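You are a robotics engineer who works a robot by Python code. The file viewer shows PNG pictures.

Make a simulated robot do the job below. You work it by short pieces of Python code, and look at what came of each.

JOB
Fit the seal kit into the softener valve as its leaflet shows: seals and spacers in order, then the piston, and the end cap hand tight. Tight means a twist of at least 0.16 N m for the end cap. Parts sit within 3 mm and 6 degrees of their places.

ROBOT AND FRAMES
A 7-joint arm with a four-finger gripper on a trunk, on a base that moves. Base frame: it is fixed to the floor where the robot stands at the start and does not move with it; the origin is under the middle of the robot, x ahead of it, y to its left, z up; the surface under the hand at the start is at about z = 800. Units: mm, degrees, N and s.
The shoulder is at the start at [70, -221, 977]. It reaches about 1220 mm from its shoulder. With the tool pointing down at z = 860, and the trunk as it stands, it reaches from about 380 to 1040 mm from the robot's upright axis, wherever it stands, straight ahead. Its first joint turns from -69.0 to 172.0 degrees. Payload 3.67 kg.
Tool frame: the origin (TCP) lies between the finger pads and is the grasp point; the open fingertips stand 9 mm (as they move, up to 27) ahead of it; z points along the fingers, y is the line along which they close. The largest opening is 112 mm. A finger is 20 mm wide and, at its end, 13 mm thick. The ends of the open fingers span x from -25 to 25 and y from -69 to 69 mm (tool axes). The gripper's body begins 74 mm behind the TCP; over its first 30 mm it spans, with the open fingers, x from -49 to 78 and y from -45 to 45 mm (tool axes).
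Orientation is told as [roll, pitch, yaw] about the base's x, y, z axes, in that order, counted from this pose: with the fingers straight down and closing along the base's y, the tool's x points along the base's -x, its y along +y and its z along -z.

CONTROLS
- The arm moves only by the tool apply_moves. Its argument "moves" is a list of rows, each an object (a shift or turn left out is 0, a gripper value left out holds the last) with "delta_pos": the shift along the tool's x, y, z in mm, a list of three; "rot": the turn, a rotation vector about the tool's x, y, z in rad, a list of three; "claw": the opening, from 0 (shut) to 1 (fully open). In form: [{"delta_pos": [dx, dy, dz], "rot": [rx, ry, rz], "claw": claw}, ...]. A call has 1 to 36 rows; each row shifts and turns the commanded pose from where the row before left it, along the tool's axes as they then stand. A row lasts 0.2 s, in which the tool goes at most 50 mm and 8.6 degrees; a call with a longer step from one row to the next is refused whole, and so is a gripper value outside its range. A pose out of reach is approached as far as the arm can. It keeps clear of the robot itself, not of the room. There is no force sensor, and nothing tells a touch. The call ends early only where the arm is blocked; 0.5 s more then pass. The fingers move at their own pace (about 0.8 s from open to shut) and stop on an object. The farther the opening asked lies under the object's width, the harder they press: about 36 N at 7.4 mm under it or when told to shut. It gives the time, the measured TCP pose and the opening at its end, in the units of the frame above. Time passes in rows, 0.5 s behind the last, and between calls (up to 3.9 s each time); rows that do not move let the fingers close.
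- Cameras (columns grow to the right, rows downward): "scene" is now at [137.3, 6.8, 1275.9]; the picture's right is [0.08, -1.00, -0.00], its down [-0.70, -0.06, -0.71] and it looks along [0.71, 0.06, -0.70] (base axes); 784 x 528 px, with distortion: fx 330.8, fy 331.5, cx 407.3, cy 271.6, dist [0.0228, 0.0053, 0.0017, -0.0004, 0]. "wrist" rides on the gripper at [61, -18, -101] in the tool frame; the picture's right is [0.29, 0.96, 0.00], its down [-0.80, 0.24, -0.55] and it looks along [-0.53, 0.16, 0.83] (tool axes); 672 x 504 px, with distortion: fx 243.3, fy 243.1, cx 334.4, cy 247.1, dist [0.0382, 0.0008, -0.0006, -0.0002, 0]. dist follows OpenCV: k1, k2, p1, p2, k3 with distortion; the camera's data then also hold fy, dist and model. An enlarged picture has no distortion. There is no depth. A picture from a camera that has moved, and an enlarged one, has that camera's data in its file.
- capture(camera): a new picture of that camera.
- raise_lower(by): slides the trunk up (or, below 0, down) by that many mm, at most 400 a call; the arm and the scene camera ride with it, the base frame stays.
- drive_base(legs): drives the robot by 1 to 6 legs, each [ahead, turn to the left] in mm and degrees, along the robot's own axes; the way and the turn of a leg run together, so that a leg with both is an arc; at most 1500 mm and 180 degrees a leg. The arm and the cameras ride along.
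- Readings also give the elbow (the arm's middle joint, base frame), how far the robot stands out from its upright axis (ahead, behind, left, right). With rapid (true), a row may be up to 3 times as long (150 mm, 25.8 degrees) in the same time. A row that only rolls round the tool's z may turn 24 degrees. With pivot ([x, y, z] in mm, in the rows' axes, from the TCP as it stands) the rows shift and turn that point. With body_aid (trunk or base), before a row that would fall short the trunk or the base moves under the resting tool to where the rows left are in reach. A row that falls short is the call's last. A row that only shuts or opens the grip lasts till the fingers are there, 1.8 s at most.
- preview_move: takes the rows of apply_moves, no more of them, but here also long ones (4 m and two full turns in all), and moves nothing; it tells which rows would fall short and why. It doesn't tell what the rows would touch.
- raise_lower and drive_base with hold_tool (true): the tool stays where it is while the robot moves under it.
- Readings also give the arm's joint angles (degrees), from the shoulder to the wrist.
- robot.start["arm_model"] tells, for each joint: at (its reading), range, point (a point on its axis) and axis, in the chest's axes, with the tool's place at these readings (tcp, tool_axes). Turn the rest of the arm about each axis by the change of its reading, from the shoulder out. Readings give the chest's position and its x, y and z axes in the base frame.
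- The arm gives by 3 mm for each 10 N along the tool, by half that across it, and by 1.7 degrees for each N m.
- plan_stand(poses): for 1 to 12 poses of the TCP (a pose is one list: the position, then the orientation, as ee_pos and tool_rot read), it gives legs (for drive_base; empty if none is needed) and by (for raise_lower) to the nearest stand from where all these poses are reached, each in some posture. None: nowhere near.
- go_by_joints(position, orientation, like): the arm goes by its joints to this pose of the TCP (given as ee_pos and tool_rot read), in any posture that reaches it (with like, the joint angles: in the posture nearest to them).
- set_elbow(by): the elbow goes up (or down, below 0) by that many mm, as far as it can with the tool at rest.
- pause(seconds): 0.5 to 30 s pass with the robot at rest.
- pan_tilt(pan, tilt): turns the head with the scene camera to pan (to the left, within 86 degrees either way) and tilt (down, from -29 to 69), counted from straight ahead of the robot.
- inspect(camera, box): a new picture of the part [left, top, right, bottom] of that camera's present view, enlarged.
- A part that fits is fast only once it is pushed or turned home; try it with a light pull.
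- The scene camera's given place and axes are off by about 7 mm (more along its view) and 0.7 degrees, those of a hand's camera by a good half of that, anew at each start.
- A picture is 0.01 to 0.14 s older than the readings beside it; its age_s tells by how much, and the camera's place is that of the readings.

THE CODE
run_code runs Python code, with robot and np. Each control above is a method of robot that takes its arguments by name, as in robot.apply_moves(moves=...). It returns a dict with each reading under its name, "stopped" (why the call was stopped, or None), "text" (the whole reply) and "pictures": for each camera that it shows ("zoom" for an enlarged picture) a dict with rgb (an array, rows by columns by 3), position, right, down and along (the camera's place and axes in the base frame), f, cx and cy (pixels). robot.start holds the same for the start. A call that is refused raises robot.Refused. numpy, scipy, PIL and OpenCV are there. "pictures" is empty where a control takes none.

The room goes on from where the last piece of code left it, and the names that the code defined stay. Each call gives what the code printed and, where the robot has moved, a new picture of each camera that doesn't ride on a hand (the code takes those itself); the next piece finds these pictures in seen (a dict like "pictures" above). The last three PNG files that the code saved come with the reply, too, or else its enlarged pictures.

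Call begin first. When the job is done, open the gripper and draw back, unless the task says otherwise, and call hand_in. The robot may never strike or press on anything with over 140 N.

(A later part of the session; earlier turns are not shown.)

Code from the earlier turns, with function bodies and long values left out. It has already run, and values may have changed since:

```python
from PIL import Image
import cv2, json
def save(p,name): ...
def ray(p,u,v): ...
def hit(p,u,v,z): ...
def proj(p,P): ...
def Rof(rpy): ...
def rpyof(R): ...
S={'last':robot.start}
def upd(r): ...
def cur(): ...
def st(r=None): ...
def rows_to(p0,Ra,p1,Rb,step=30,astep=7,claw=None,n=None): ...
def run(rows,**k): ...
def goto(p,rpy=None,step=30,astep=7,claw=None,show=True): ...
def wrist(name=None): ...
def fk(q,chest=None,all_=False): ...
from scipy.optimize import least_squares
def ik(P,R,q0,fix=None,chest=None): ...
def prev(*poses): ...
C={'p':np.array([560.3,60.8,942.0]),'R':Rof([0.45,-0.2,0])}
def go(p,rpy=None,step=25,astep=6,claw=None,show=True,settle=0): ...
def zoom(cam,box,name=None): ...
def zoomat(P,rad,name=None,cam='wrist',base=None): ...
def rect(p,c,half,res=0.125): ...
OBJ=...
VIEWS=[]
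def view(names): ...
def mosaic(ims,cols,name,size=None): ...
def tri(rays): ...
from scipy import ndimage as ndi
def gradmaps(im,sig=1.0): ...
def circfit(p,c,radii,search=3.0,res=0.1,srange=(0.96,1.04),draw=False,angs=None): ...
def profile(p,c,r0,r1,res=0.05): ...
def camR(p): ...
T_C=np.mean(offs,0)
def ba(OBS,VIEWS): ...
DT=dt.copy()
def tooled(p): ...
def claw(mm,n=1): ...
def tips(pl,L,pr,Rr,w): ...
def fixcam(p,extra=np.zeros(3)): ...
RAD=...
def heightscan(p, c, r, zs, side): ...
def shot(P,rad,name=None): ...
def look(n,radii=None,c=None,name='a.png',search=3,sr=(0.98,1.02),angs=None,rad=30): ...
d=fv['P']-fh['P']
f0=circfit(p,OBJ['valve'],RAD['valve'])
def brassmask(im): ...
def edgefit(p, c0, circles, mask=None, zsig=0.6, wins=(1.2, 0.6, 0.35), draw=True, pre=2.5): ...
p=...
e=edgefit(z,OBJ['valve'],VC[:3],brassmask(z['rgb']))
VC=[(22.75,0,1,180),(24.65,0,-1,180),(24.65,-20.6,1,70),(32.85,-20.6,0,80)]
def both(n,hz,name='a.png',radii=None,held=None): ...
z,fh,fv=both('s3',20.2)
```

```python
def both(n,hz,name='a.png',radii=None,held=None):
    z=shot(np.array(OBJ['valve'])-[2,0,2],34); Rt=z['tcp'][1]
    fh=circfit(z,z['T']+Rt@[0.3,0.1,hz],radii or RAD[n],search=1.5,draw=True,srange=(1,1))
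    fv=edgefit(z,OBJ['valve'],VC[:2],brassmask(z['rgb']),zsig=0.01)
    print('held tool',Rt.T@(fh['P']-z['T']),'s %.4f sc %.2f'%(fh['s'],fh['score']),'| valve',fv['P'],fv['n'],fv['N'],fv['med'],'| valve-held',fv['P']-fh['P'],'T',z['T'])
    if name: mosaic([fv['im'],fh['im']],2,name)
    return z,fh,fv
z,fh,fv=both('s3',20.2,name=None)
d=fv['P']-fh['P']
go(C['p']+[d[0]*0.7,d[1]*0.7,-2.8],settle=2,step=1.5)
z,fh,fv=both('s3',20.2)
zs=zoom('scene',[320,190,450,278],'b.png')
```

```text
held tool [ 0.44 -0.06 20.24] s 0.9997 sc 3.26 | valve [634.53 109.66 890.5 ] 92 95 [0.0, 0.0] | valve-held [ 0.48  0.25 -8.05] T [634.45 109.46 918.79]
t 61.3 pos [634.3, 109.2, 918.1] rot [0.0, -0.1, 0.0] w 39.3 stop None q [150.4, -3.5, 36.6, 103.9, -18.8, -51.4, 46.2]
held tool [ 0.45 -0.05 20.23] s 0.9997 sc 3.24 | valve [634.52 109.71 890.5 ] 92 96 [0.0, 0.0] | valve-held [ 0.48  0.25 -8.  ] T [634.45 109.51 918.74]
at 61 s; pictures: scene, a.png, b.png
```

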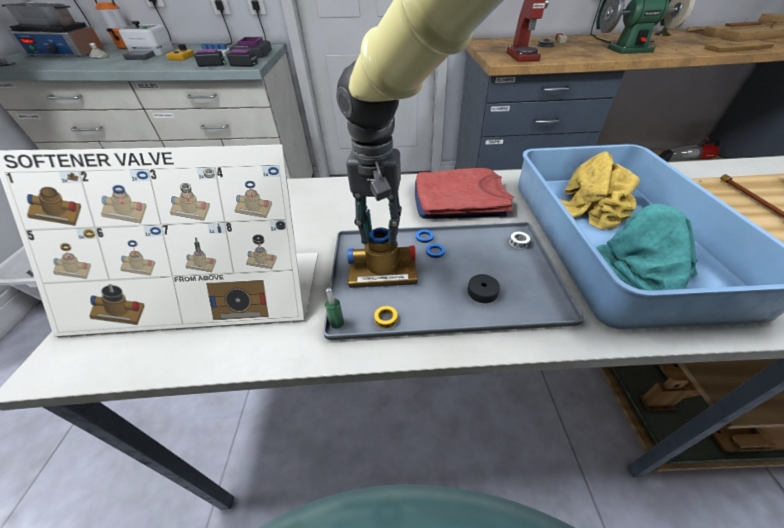

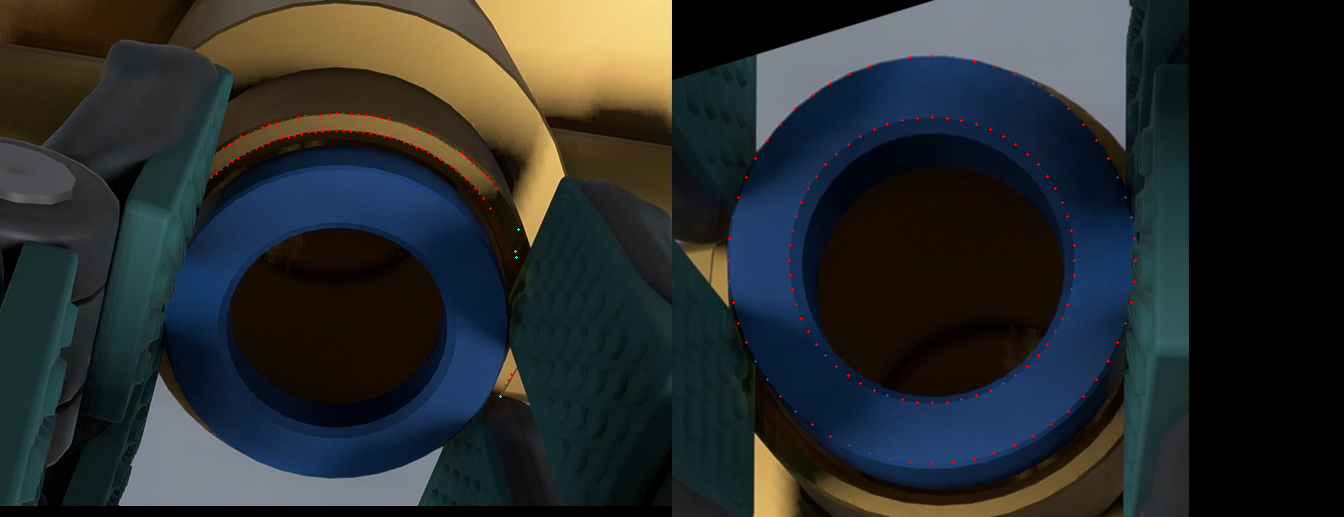

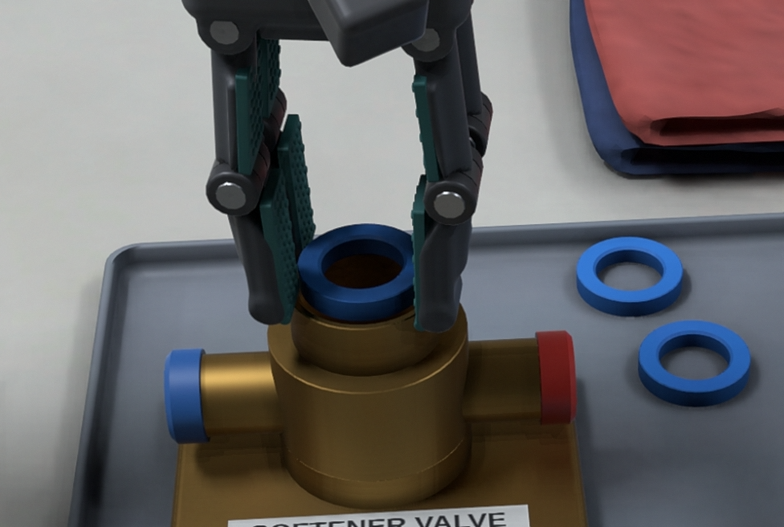

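```python
go(C['p']+[0,0,15],step=5); go([634,90,980],step=25)
t=prev(([600,20,1030],[0,25,0]))
if 'every row' in t:
    go([600,20,1030],[0,25,0],settle=2)
    sc=robot.capture(camera='scene')['pictures']['scene']
    T,Rt=cur(); P=T+Rt@[0,0,20]; uv=proj(sc,P)[0]; print(uv)
    zs=zoom('scene',[uv[0]-66,uv[1]-50,uv[0]+66,uv[1]+38],'b.png')
    d=P-sc['position']; print('view angle to seal plane',np.degrees(np.arcsin(d@Rt[:,2]/np.linalg.norm(d))),'mm/px',(d@zs['along'])/zs['f'])
    im=zs['rgb']; Image.fromarray(cv2.resize(im[200:380,240:540],None,fx=4,fy=4,interpolation=cv2.INTER_CUBIC)).save('c.png')
```

```text
t 62.2 pos [633.5, 109.2, 928.5] rot [-0.1, -0.1, 0.0] w 39.3 stop None q [151.2, -3.2, 36.8, 103.7, -18.5, -52.4, 46.0]
t 63.3 pos [634.8, 89.6, 979.5] rot [-0.1, -0.1, 0.0] w 39.3 stop None q [153.9, 0.0, 37.3, 102.8, -18.6, -57.3, 44.8]
1 every row is in reach
t 65.1 pos [600.7, 18.0, 1030.4] rot [-0.1, 25.1, -0.3] w 39.3 stop None q [149.5, 8.5, 37.8, 97.4, -10.1, -83.5, 38.7]
[424.15 186.42]
view angle to seal plane 5.002792199537745 mm/px 0.25847289682836955
at 65 s; pictures: scene, b.png, c.png
```

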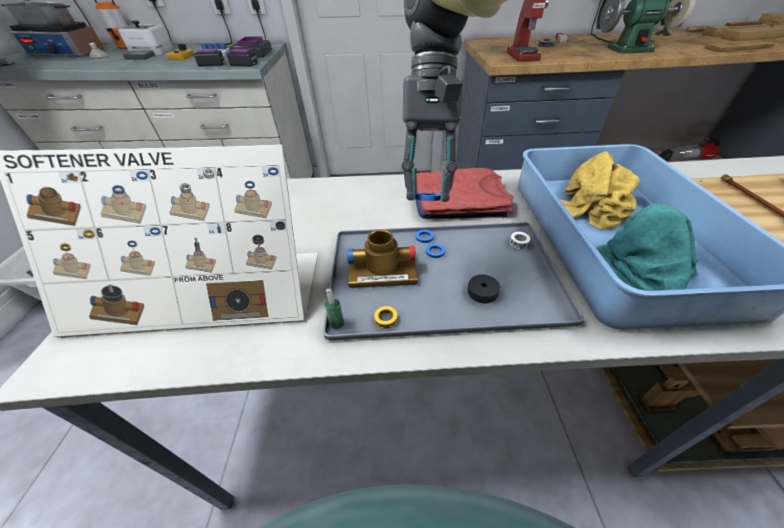

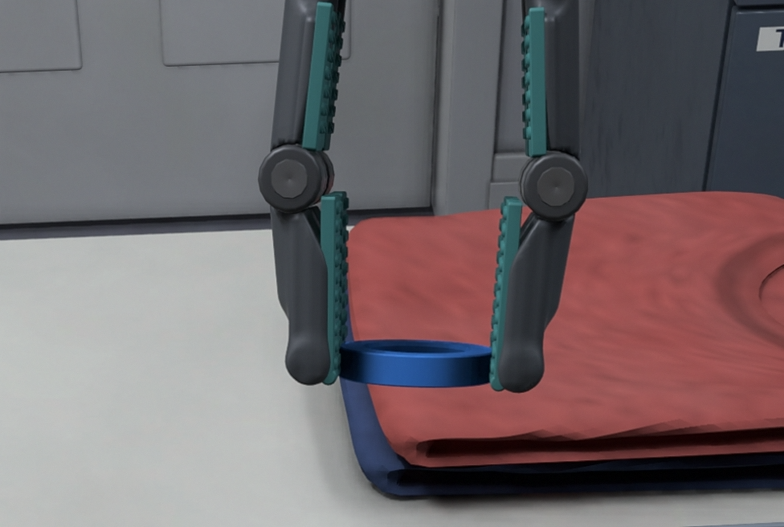

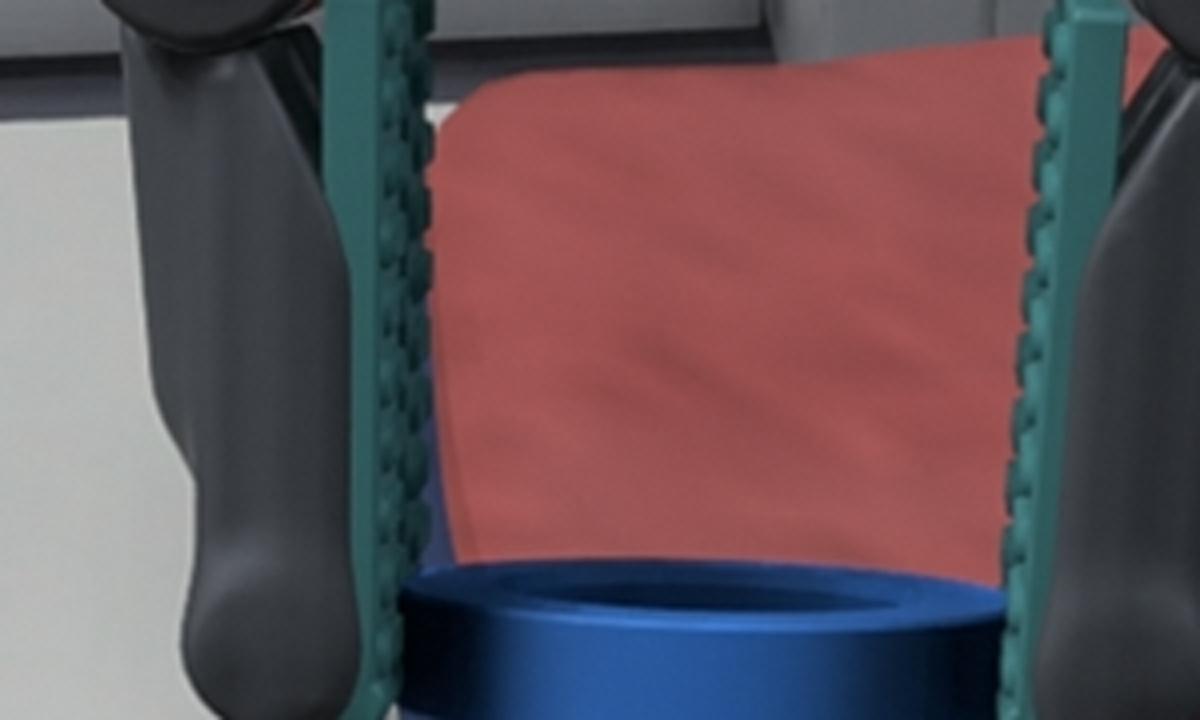

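```python
go([560,10,960],[0,0,0]); go([540,0,850],step=20); go([540,0,836],step=6,settle=2)
def Tz():
    w=fixcam(wrist()); return w['position']-w['tcp'][1]@(T_C+DT)
T=Tz(); print(T)
go(C['p']+[0,0,831.0-T[2]],step=2,settle=2); print(Tz())
print(claw(50))
OBJ['s3']=[540,0,811.0]
f=look('s3',search=4)
d=f['c']-f['T']
go(C['p']+[d[0]*.5,d[1]*.5,d[2]+23.4],settle=2,step=2)
f=look('s3',search=4)
```

```text
t 67.2 pos [562.0, 9.5, 962.1] rot [0.1, 0.1, -0.1] w 39.3 stop None q [160.2, 6.8, 34.8, 117.5, -21.3, -51.5, 45.4]
t 69.7 pos [539.7, -1.0, 850.8] rot [0.1, 0.1, -0.1] w 39.3 stop None q [155.1, 2.4, 30.9, 125.0, -24.3, -36.9, 47.7]
t 71.0 pos [540.9, -1.5, 837.4] rot [0.1, 0.1, -0.1] w 39.3 stop None q [154.0, 1.5, 30.3, 125.1, -24.6, -35.2, 47.8]
[541.19  -1.3  837.3 ]
t 72.3 pos [541.6, -0.9, 830.4] rot [0.0, 0.0, -0.1] w 39.3 stop None q [153.6, 1.1, 30.1, 125.3, -24.7, -34.5, 47.9]
[541.57  -0.89 831.58]
49.7
s3 c [540.21  -1.18 811.  ] s 0.9981 score 2.88 T [540.72  -1.49 830.43] c-T [ -0.52   0.31 -19.43] P-T [ -0.41   0.35 -19.66]
t 73.8 pos [540.3, -1.6, 833.5] rot [0.0, 0.0, -0.1] w 49.7 stop None q [153.9, 1.2, 30.2, 125.3, -24.6, -34.8, 47.9]
s3 c [540.41  -1.1  811.  ] s 0.9952 score 2.89 T [541.37  -1.24 833.13] c-T [ -0.97   0.14 -22.13] P-T [ -0.69   0.23 -22.71]
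at 74 s; pictures: scene, a.png
```

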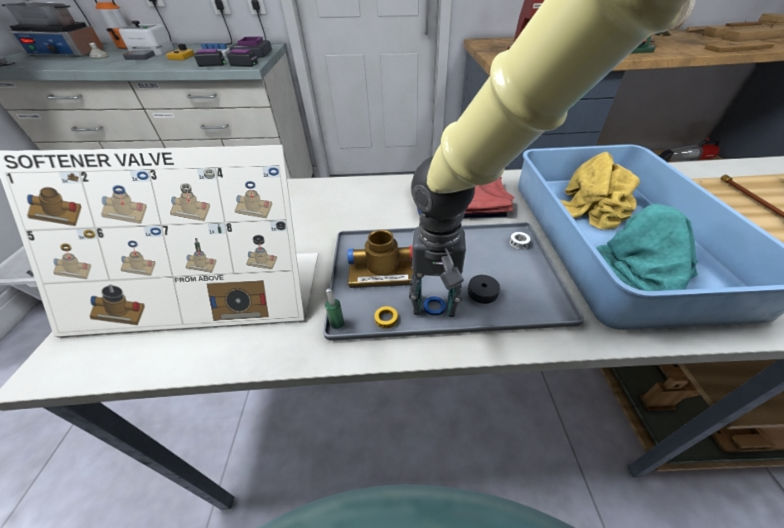

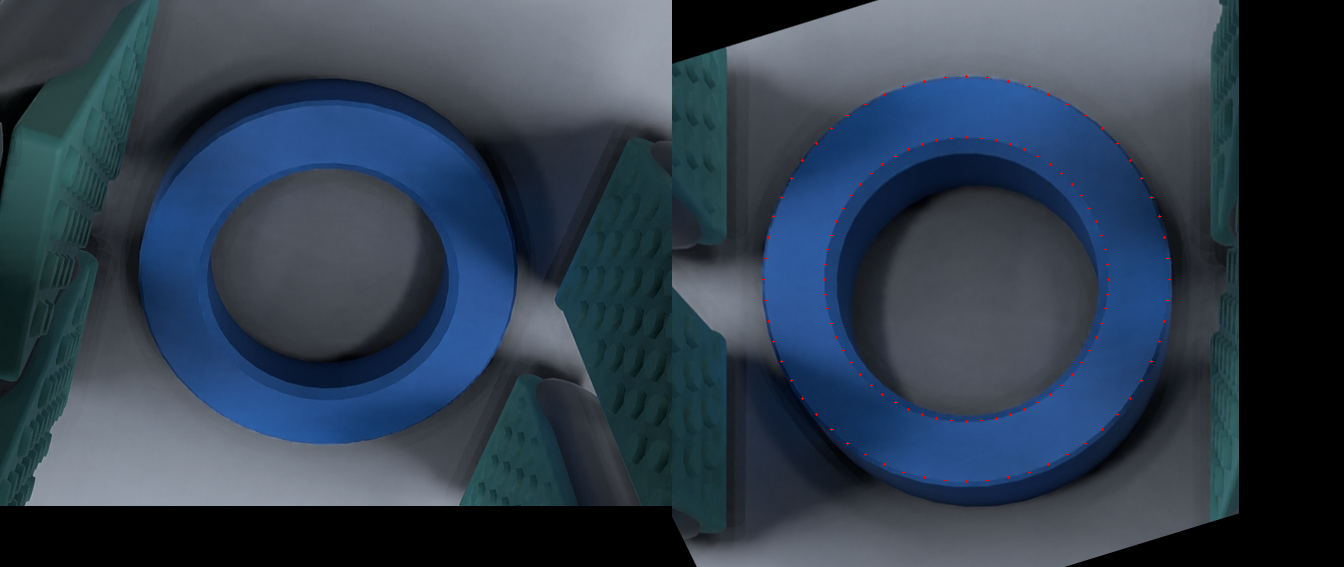

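```python
go(C['p']+[-0.3,0,0.8],settle=2)
f=look('s3',search=2,name=None)
print(claw(37)); 
go(C['p']+[0,0,25],step=8,settle=1)
def held(n,hz,name='a.png',radii=None):
    T,Rt=cur(); z=shot(T+Rt@[0,0,hz],28); 
    f=circfit(z,z['T']+Rt@[0.3,0,hz],radii or RAD[n],search=2,draw=True); q=Rt.T@(f['P']-z['T']); print('held in tool',q,'s %.4f sc %.2f'%(f['s'],f['score']),'w',S['last']['width'])
    if name: mosaic([z['rgb'],f['im']],2,name)
    return q
H=held('s3',23.3)
```

```text
t 74.5 pos [541.4, -1.3, 834.7] rot [0.0, 0.0, -0.1] w 49.7 stop None q [153.9, 1.3, 30.2, 125.2, -24.6, -34.9, 47.8]
s3 c [540.45  -1.27 811.  ] s 1.0002 score 2.89 T [541.07  -1.79 834.58] c-T [ -0.62   0.52 -23.58] P-T [ -0.63   0.52 -23.55]
39.3
t 76.2 pos [540.3, -0.5, 859.3] rot [0.0, 0.0, -0.1] w 39.3 stop None q [155.7, 2.7, 31.3, 124.8, -24.0, -37.9, 47.6]
held in tool [ 0.23  0.35 22.88] s 1.0035 sc 3.01 w 39.3
at 76 s; pictures: scene, a.png
```

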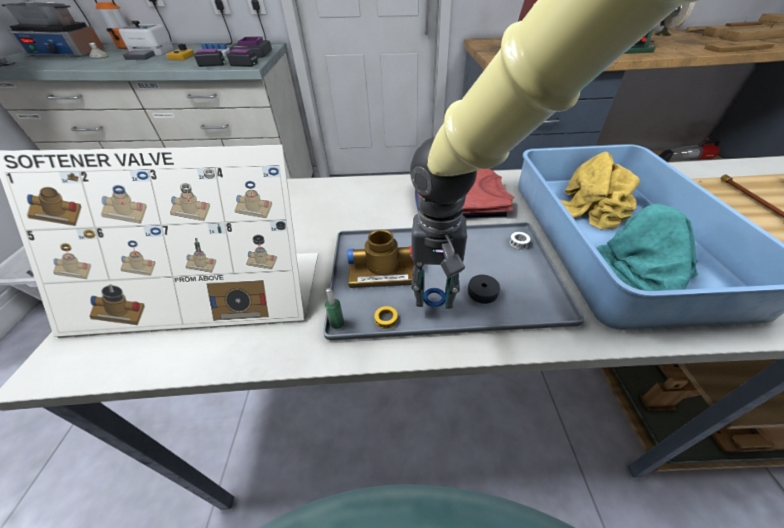

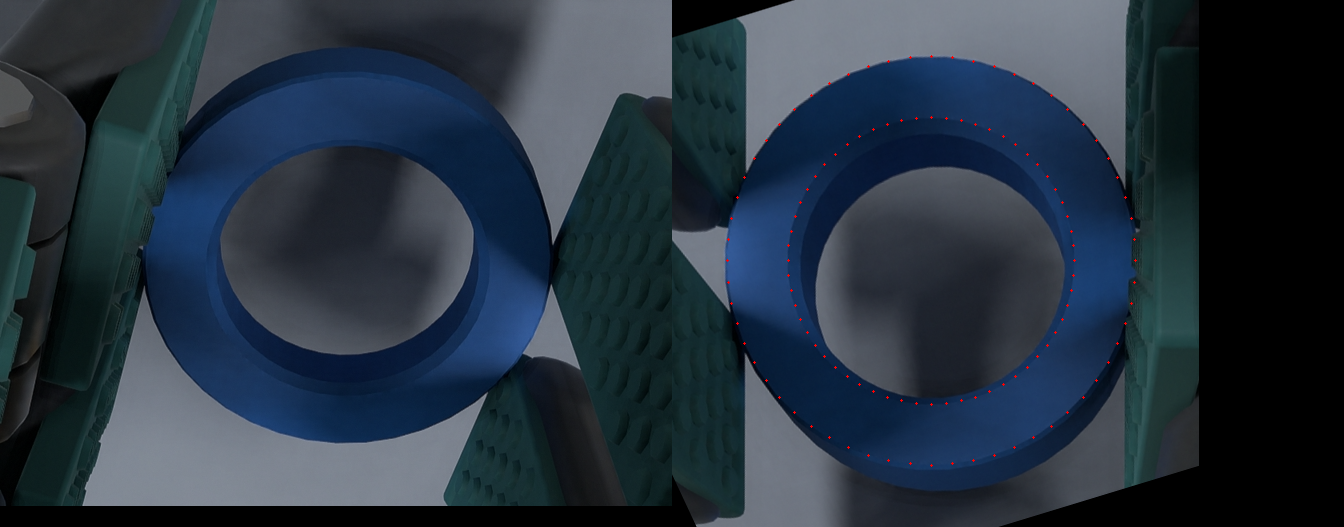

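```python
def to_valve(zt):
    go([C['p'][0],C['p'][1],max(zt+25,C['p'][2])],step=25,show=False)
    go([633.5,109.5,zt+25],[0,0,0],step=25,show=False)
    go([633.5,109.5,zt],settle=2,step=8)
def centre(n,hz,tol=0.45,tries=4,**k):
    for i in range(tries):
        z,fh,fv=both(n,hz,**k); d=fv['P']-fh['P']
        if np.hypot(*d[:2])<tol or i==tries-1: break
        if np.hypot(*d[:2])>5 or fv['n']<40: print('doubtful fit'); break
        go(C['p']+[d[0]*.8,d[1]*.8,0],settle=2,show=False)
    return z,fh,fv
to_valve(926)
z,fh,fv=centre('s3',23.1)
```

```text
t 80.5 pos [634.3, 110.0, 925.2] rot [0.1, 0.0, -0.1] w 39.3 stop None q [150.5, -2.8, 37.2, 103.7, -19.4, -52.3, 46.7]
held tool [ 0.48  0.17 23.34] s 0.9980 sc 3.20 | valve [634.43 109.31 890.5 ] 84 89 [0.0, -0.0] | valve-held [  0.44  -0.65 -11.21] T [634.47 109.75 925.05]
held tool [ 0.66  0.19 23.38] s 0.9977 sc 3.20 | valve [634.45 109.25 890.5 ] 88 93 [0.0, 0.01] | valve-held [  0.61  -0.92 -11.42] T [634.46 109.95 925.3 ]
held tool [ 0.66  0.15 23.33] s 0.9981 sc 3.23 | valve [634.44 109.01 890.5 ] 91 95 [-0.0, -0.0] | valve-held [ -0.46   0.26 -12.02] T [635.51 108.55 925.85]
held tool [ 0.66  0.15 23.33] s 0.9981 sc 3.23 | valve [634.48 109.   890.5 ] 91 93 [-0.0, -0.0] | valve-held [ -0.42   0.26 -12.03] T [635.51 108.55 925.85]
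at 83 s; pictures: scene, a.png
```

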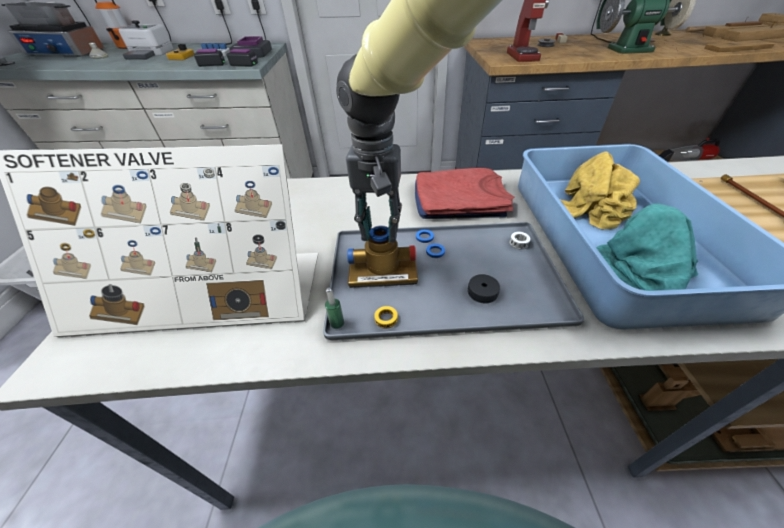

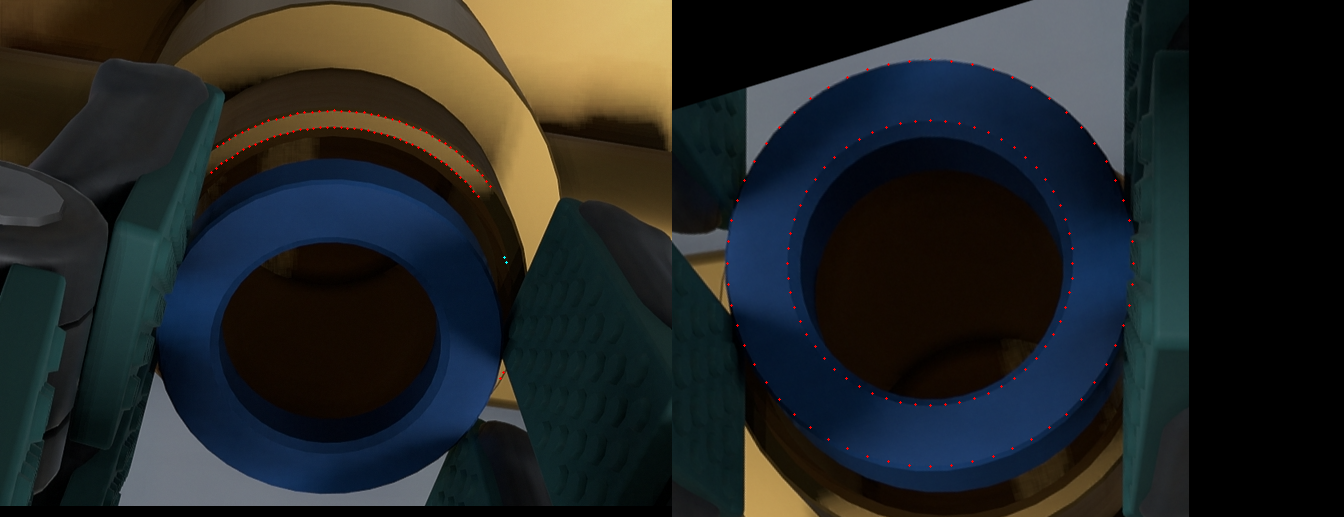

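```python
go(C['p']+[0,0,-4],settle=2,step=1.5)
z,fh,fv=both('s3',23.3,name=None); d=fv['P']-fh['P']
go(C['p']+[d[0]*.5,d[1]*.5,918.0-z['T'][2]],settle=2,step=1.2); print(C['p'])
z,fh,fv=both('s3',23.3)
zs=zoom('scene',[320,190,450,278],'b.png')
```

```text
t 83.6 pos [635.4, 108.8, 921.2] rot [0.1, -0.1, -0.1] w 39.3 stop None q [150.2, -2.9, 37.0, 103.7, -19.5, -51.9, 46.6]
held tool [ 0.63  0.22 23.35] s 0.9996 sc 3.22 | valve [634.03 108.98 890.5 ] 92 96 [-0.0, -0.0] | valve-held [-1.04  0.52 -7.55] T [635.66 108.2  921.4 ]
t 84.7 pos [636.0, 108.3, 918.5] rot [0.1, -0.1, 0.0] w 39.3 stop None q [150.2, -3.0, 36.9, 103.9, -19.6, -51.6, 46.7]
[633.45 108.71 918.6 ]
held tool [ 0.65  0.06 23.28] s 1.0001 sc 2.98 | valve [634.78 109.39 890.5 ] 93 104 [-0.01, -0.01] | valve-held [-0.4   0.44 -4.57] T [635.8  108.85 918.35]
at 85 s; pictures: scene, a.png, b.png
```

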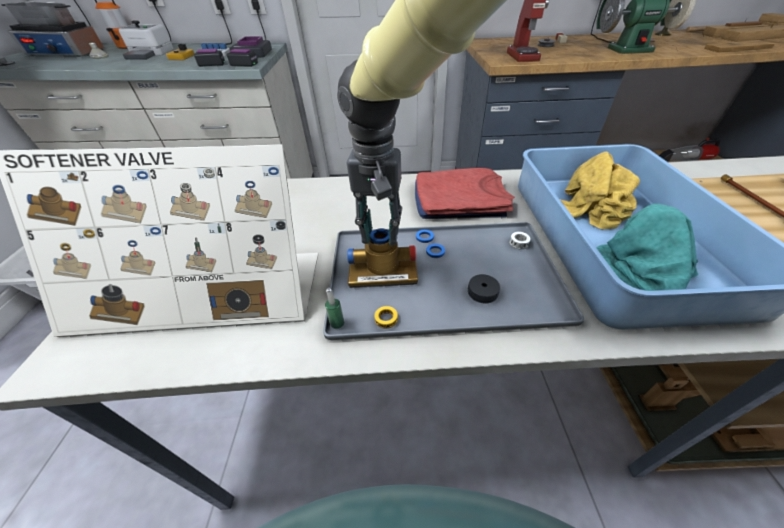

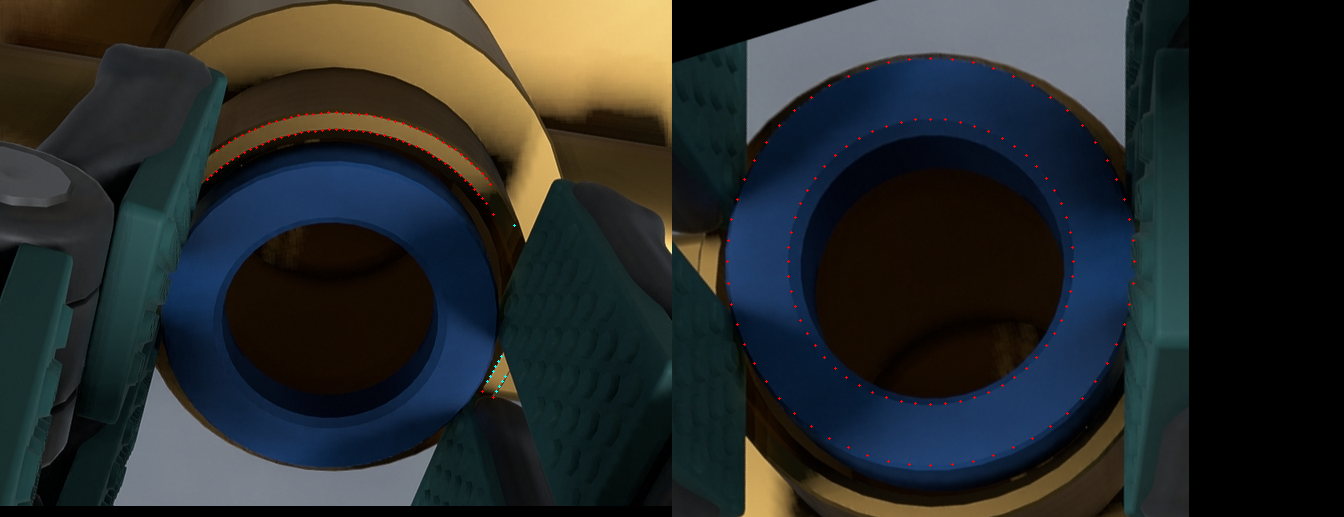

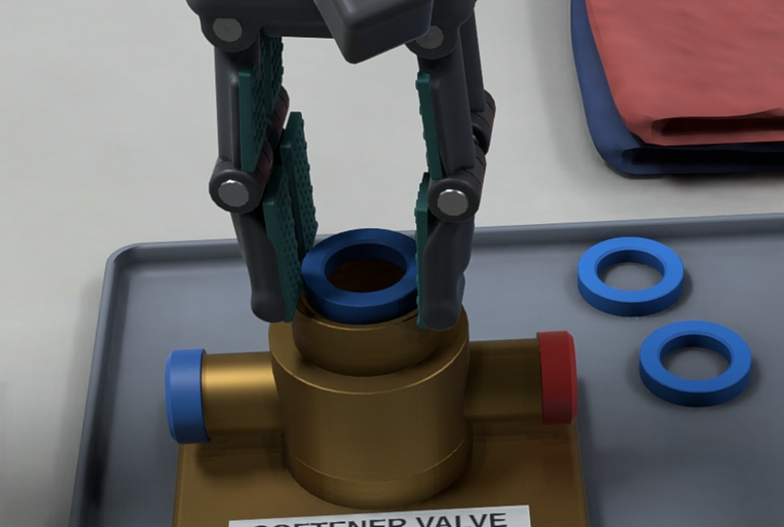

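```python
print(claw(60))
go(C['p']+[0,0,20],step=8,show=False)
def peek(n,zexp,name='a.png'):
    go([688,127,935],[0,0,0],settle=2,show=False)
    z=shot(np.array(OBJ['valve'])-[0,0,5],30)
    fv=edgefit(z,OBJ['valve'],VC[:2],brassmask(z['rgb']),zsig=3,pre=1.25)
    c=np.array([fv['P'][0],fv['P'][1],fv['P'][2]+zexp])
    f=circfit(z,c,RAD[n],search=1.5,draw=True,srange=(0.96,1.04))
    print('valve',fv['P'],fv['n'],'| part top - rim',f['P']-fv['P'],'expected',zexp,'s %.4f sc %.2f'%(f['s'],f['score']))
    br=lambda im:(255*(im/255.)**0.6).astype(np.uint8)
    mosaic([br(z['rgb']),br(f['im'])],2,name); return z,fv,f
z,fv,f=peek('s3',-48)
```

```text
59.5
valve [634.02 109.38 890.17] 319 | part top - rim [  0.44   0.25 -48.37] expected -48 s 0.9981 sc 2.58
at 88 s; pictures: scene, a.png
```

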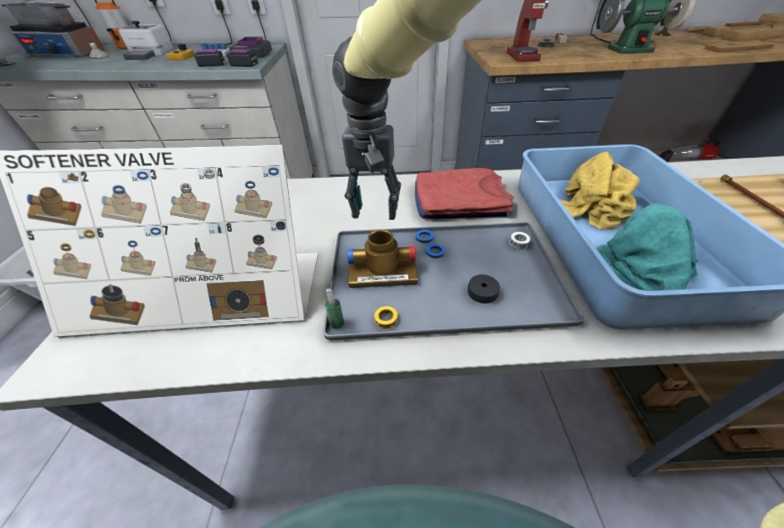

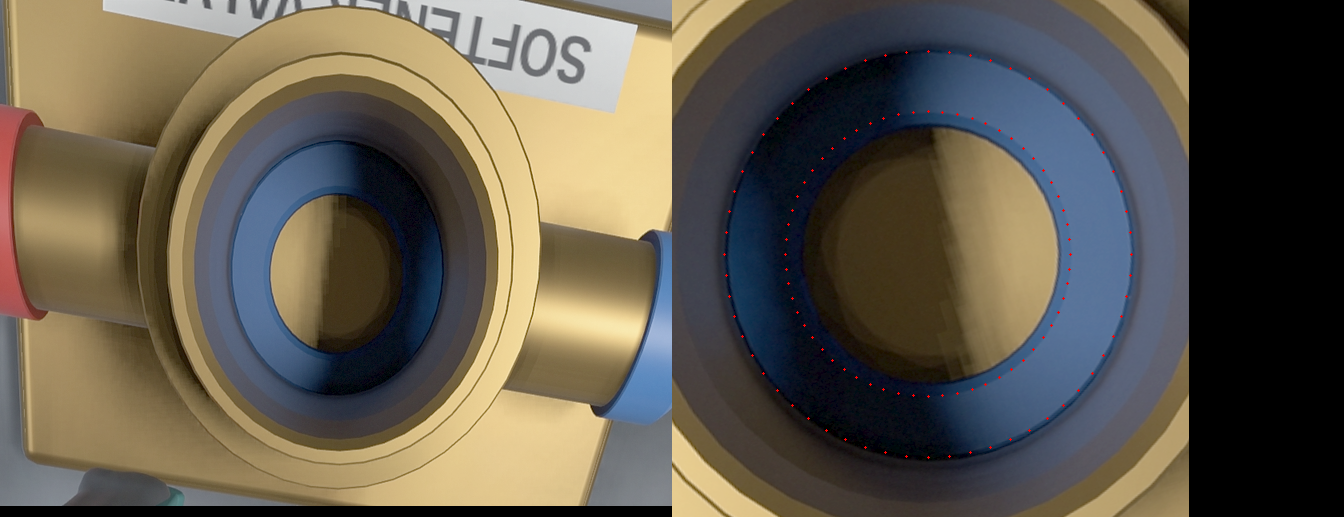

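```python
go([720,-120,980],[0,0,0],settle=2)
w1=fixcam(wrist('a.png'))
go([650,-200,1000],[0,0,0],settle=2)
w2=fixcam(wrist('b.png'))
```

```text
t 90.3 pos [720.9, -122.3, 980.6] rot [0.1, 0.1, -0.1] w 59.5 stop None q [151.7, 14.0, 25.2, 100.7, -26.9, -60.6, 31.2]
t 91.7 pos [651.7, -201.4, 1000.1] rot [0.1, 0.0, -0.1] w 59.5 stop None q [160.8, 21.6, 20.4, 110.6, -30.3, -60.9, 29.7]
at 92 s; pictures: scene, a.png, b.png
```

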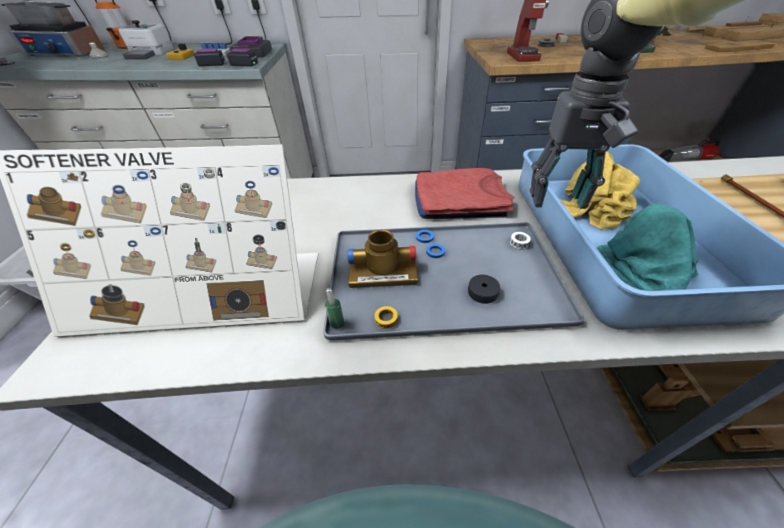

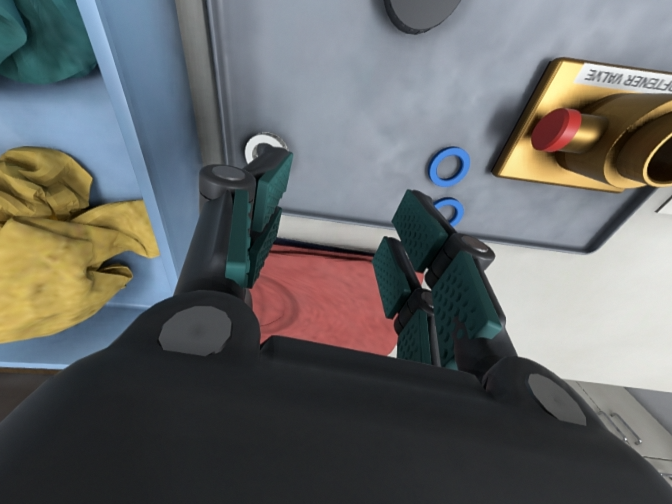

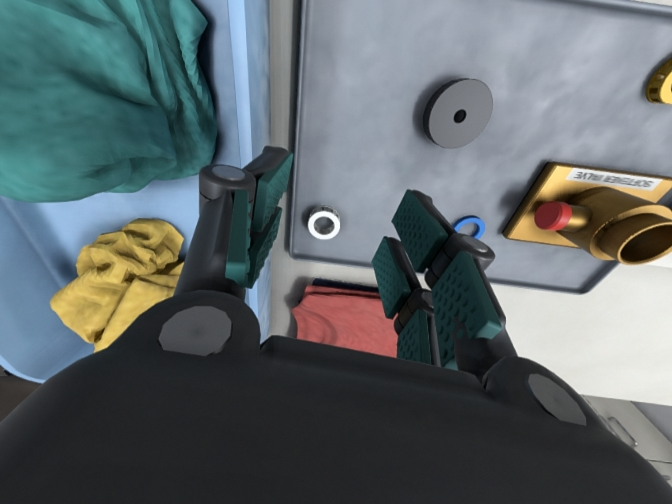

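```python
for zz in (880,900,920,940):
    print(zz,'w1',hit(w1,100,0,zz),hit(w1,176,275,zz),'w2',hit(w2,244,0,zz),hit(w2,252,140,zz),hit(w2,258,310,zz))
print(hit(w2,323,224,820.3),[hit(w2,u,v,812) for u,v in[(302,0),(292,200),(293,256),(350,262)]])
```

```text
880 w1 [ 668.63 -276.64  880.  ] [ 872.26 -250.06  880.  ] w2 [ 571.88 -286.18  880.  ] [ 651.6  -273.97  880.  ] [ 856.85 -244.14  880.  ]
900 w1 [ 668.08 -262.88  900.  ] [ 851.23 -238.96  900.  ] w2 [ 573.87 -280.08  900.  ] [ 646.27 -268.99  900.  ] [ 832.7  -241.89  900.  ]
920 w1 [ 667.53 -249.11  920.  ] [ 830.2  -227.87  920.  ] w2 [ 575.85 -273.98  920.  ] [ 640.95 -264.01  920.  ] [ 808.55 -239.65  920.  ]
940 w1 [ 666.98 -235.34  940.  ] [ 809.17 -216.77  940.  ] w2 [ 577.84 -267.88  940.  ] [ 635.62 -259.02  940.  ] [ 784.4 -237.4  940. ]
[ 741.91 -191.02  820.3 ] [array([ 550.75, -261.55,  812.  ]), array([ 724.96, -236.22,  812.  ]), array([ 809.8, -217.8,  812. ]), array([ 795.93, -135.2 ,  812.  ])]
at 92 s; pictures: none, as the robot has not moved
```

```python
OBJ['white']=[742.5,-190,820.3]
t=prev(([742,-190,980],[0,0,-82]),([742,-190,840],[0,0,-82]))
if 'every row' in t:
    go([700,-170,1000],[0,0,-82],show=False); go([742,-190,980],show=False); go([742,-190,900],step=15,settle=2)
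    f=look('white',search=4); save(f['z']['full'],'b.png')
```

```text
5 every row is in reach
t 97.8 pos [745.2, -190.3, 900.3] rot [-0.1, -0.3, -82.2] w 59.5 stop None q [150.1, 1.0, 4.4, 101.3, -4.3, -49.0, 88.4]
white c [ 744.08 -188.83  820.3 ] s 1.0139 score 3.61 T [ 745.15 -189.9   901.08] c-T [ -1.07   1.07 -80.78] P-T [ -1.41   1.81 -78.34]
at 98 s; pictures: scene, a.png, b.png
```

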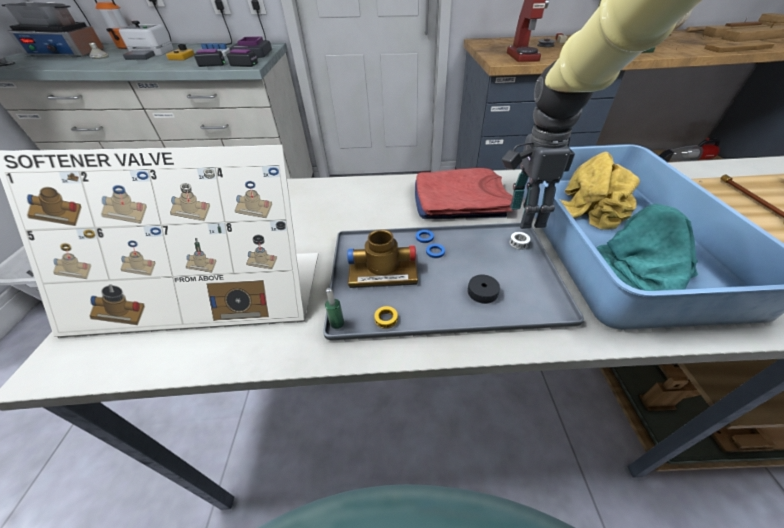

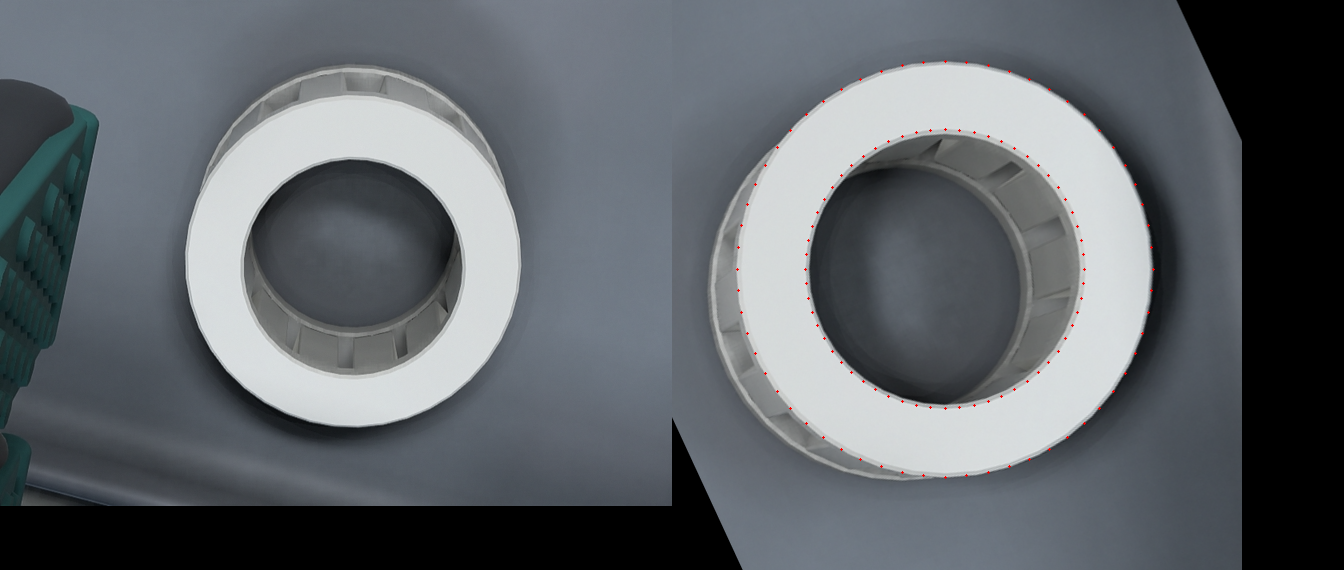

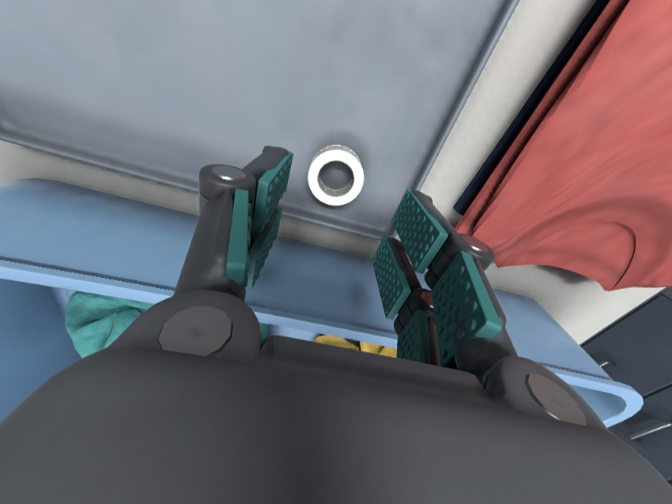

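```python
d=f['c']-f['T']; OBJ['white']=[f['c'][0],f['c'][1],821.3]
go(C['p']+[d[0],d[1],-42],settle=2,step=10)
f=look('white',search=3,name=None); d=f['c']-f['T']
if f['score']>2 and np.hypot(*d[:2])<4:
    go(C['p']+[d[0]*.8,d[1]*.8,d[2]+20],settle=2,step=5)
    f=look('white',search=3); save(f['z']['full'],'b.png')
    p=f['z']; print(heightscan(p,f['c'],20.7*f['s'],np.arange(0,26,0.1),1))
```

```text
t 99.5 pos [740.9, -191.7, 858.6] rot [-0.1, -0.3, -82.2] w 59.5 stop None q [147.5, 0.6, 4.0, 103.1, -4.1, -44.6, 88.2]
white c [ 743.41 -189.37  821.3 ] s 1.0040 score 3.44 T [ 741.5  -191.5   858.03] c-T [  1.91   2.13 -36.73] P-T [  1.8    2.34 -36.19]
t 100.8 pos [742.3, -190.3, 841.7] rot [-0.1, -0.3, -82.2] w 59.5 stop None q [146.1, 1.0, 4.5, 103.0, -5.2, -43.3, 89.2]
white c [ 743.19 -188.83  821.3 ] s 1.0051 score 3.40 T [ 743.45 -189.7   841.93] c-T [ -0.27   0.87 -20.63] P-T [ -0.4    1.15 -20.03]
[(12.4, 0.034), (12.7, 0.045), (14.5, 0.078), (16.7, 0.058), (17.7, 0.009)]
at 101 s; pictures: scene, a.png, b.png
```

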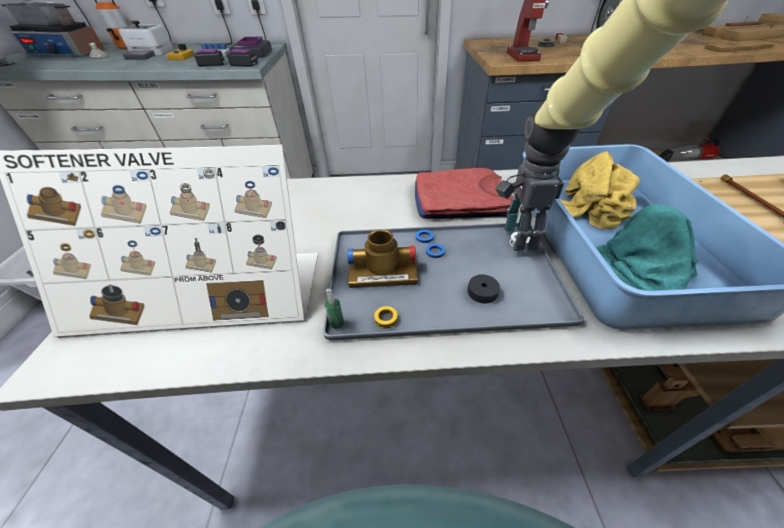

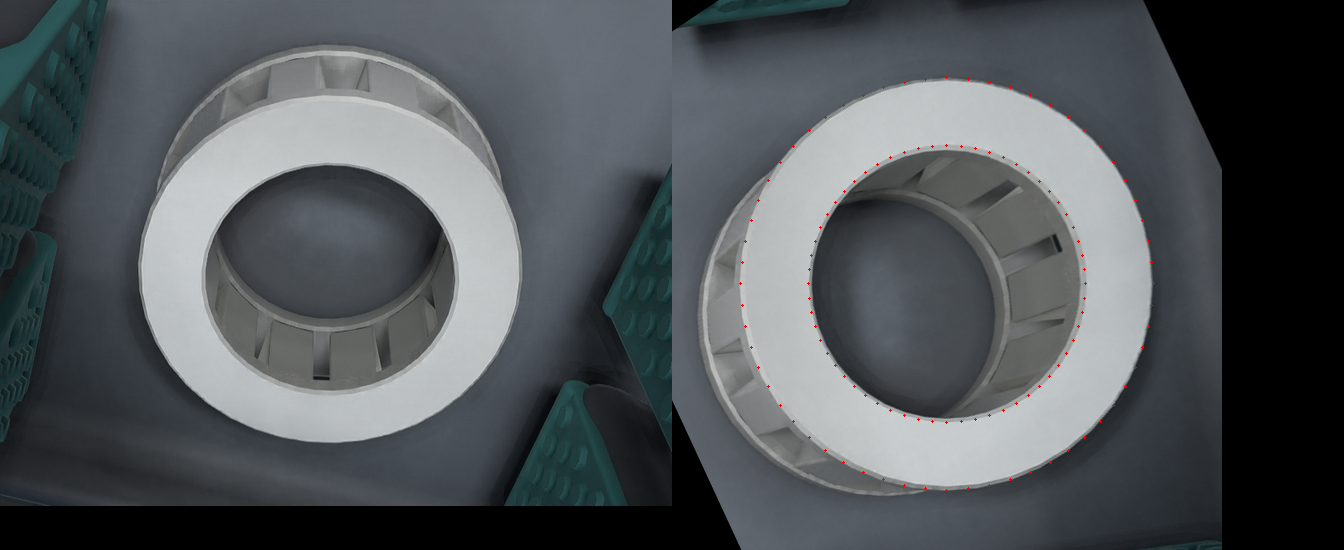

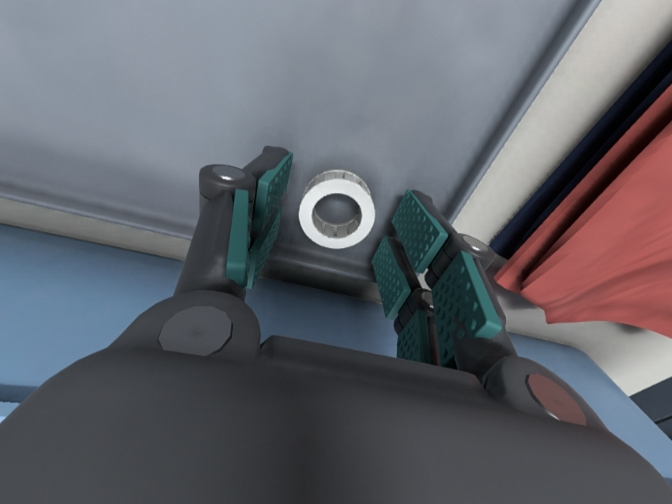

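```python
claw(47); print(claw(36.5))
go(C['p']+[0,0,25],step=8,settle=1)
H=held('white',20.3,name='b.png')
if 38<S['last']['width']<42:
    go([C['p'][0],C['p'][1],965],step=25,show=False)
    go([690,-60,965],[0,0,-30],show=False)
    to_valve(934)
    z,fh,fv=centre('white',H[2])
```

```text
38.7
t 103.5 pos [743.9, -189.9, 866.8] rot [-0.1, -0.3, -82.2] w 38.7 stop None q [147.9, 0.9, 4.6, 102.5, -4.8, -45.6, 88.9]
held in tool [-0.14  0.67 21.12] s 0.9931 sc 3.64 w 38.7
t 110.5 pos [634.7, 108.7, 933.7] rot [0.2, 0.1, 0.0] w 38.7 stop None q [150.7, -2.2, 37.7, 103.5, -19.8, -52.9, 47.0]
held tool [-1.33  0.43 22.68] s 0.9870 sc 3.08 | valve [635.38 108.81 890.5 ] 89 93 [0.0, -0.0] | valve-held [ -0.39  -0.59 -20.28] T [634.47 108.89 933.46]
held tool [-1.13  0.45 22.94] s 0.9849 sc 2.98 | valve [634.08 109.87 890.5 ] 92 97 [-0.0, -0.01] | valve-held [ -0.83   0.45 -20.02] T [633.82 108.89 933.46]
held tool [-1.23  0.82 22.67] s 0.9871 sc 3.07 | valve [634.84 109.55 890.5 ] 85 91 [-0.0, -0.0] | valve-held [ -0.11  -0.34 -19.79] T [633.77 108.99 932.96]
at 112 s; pictures: scene, b.png, a.png
```

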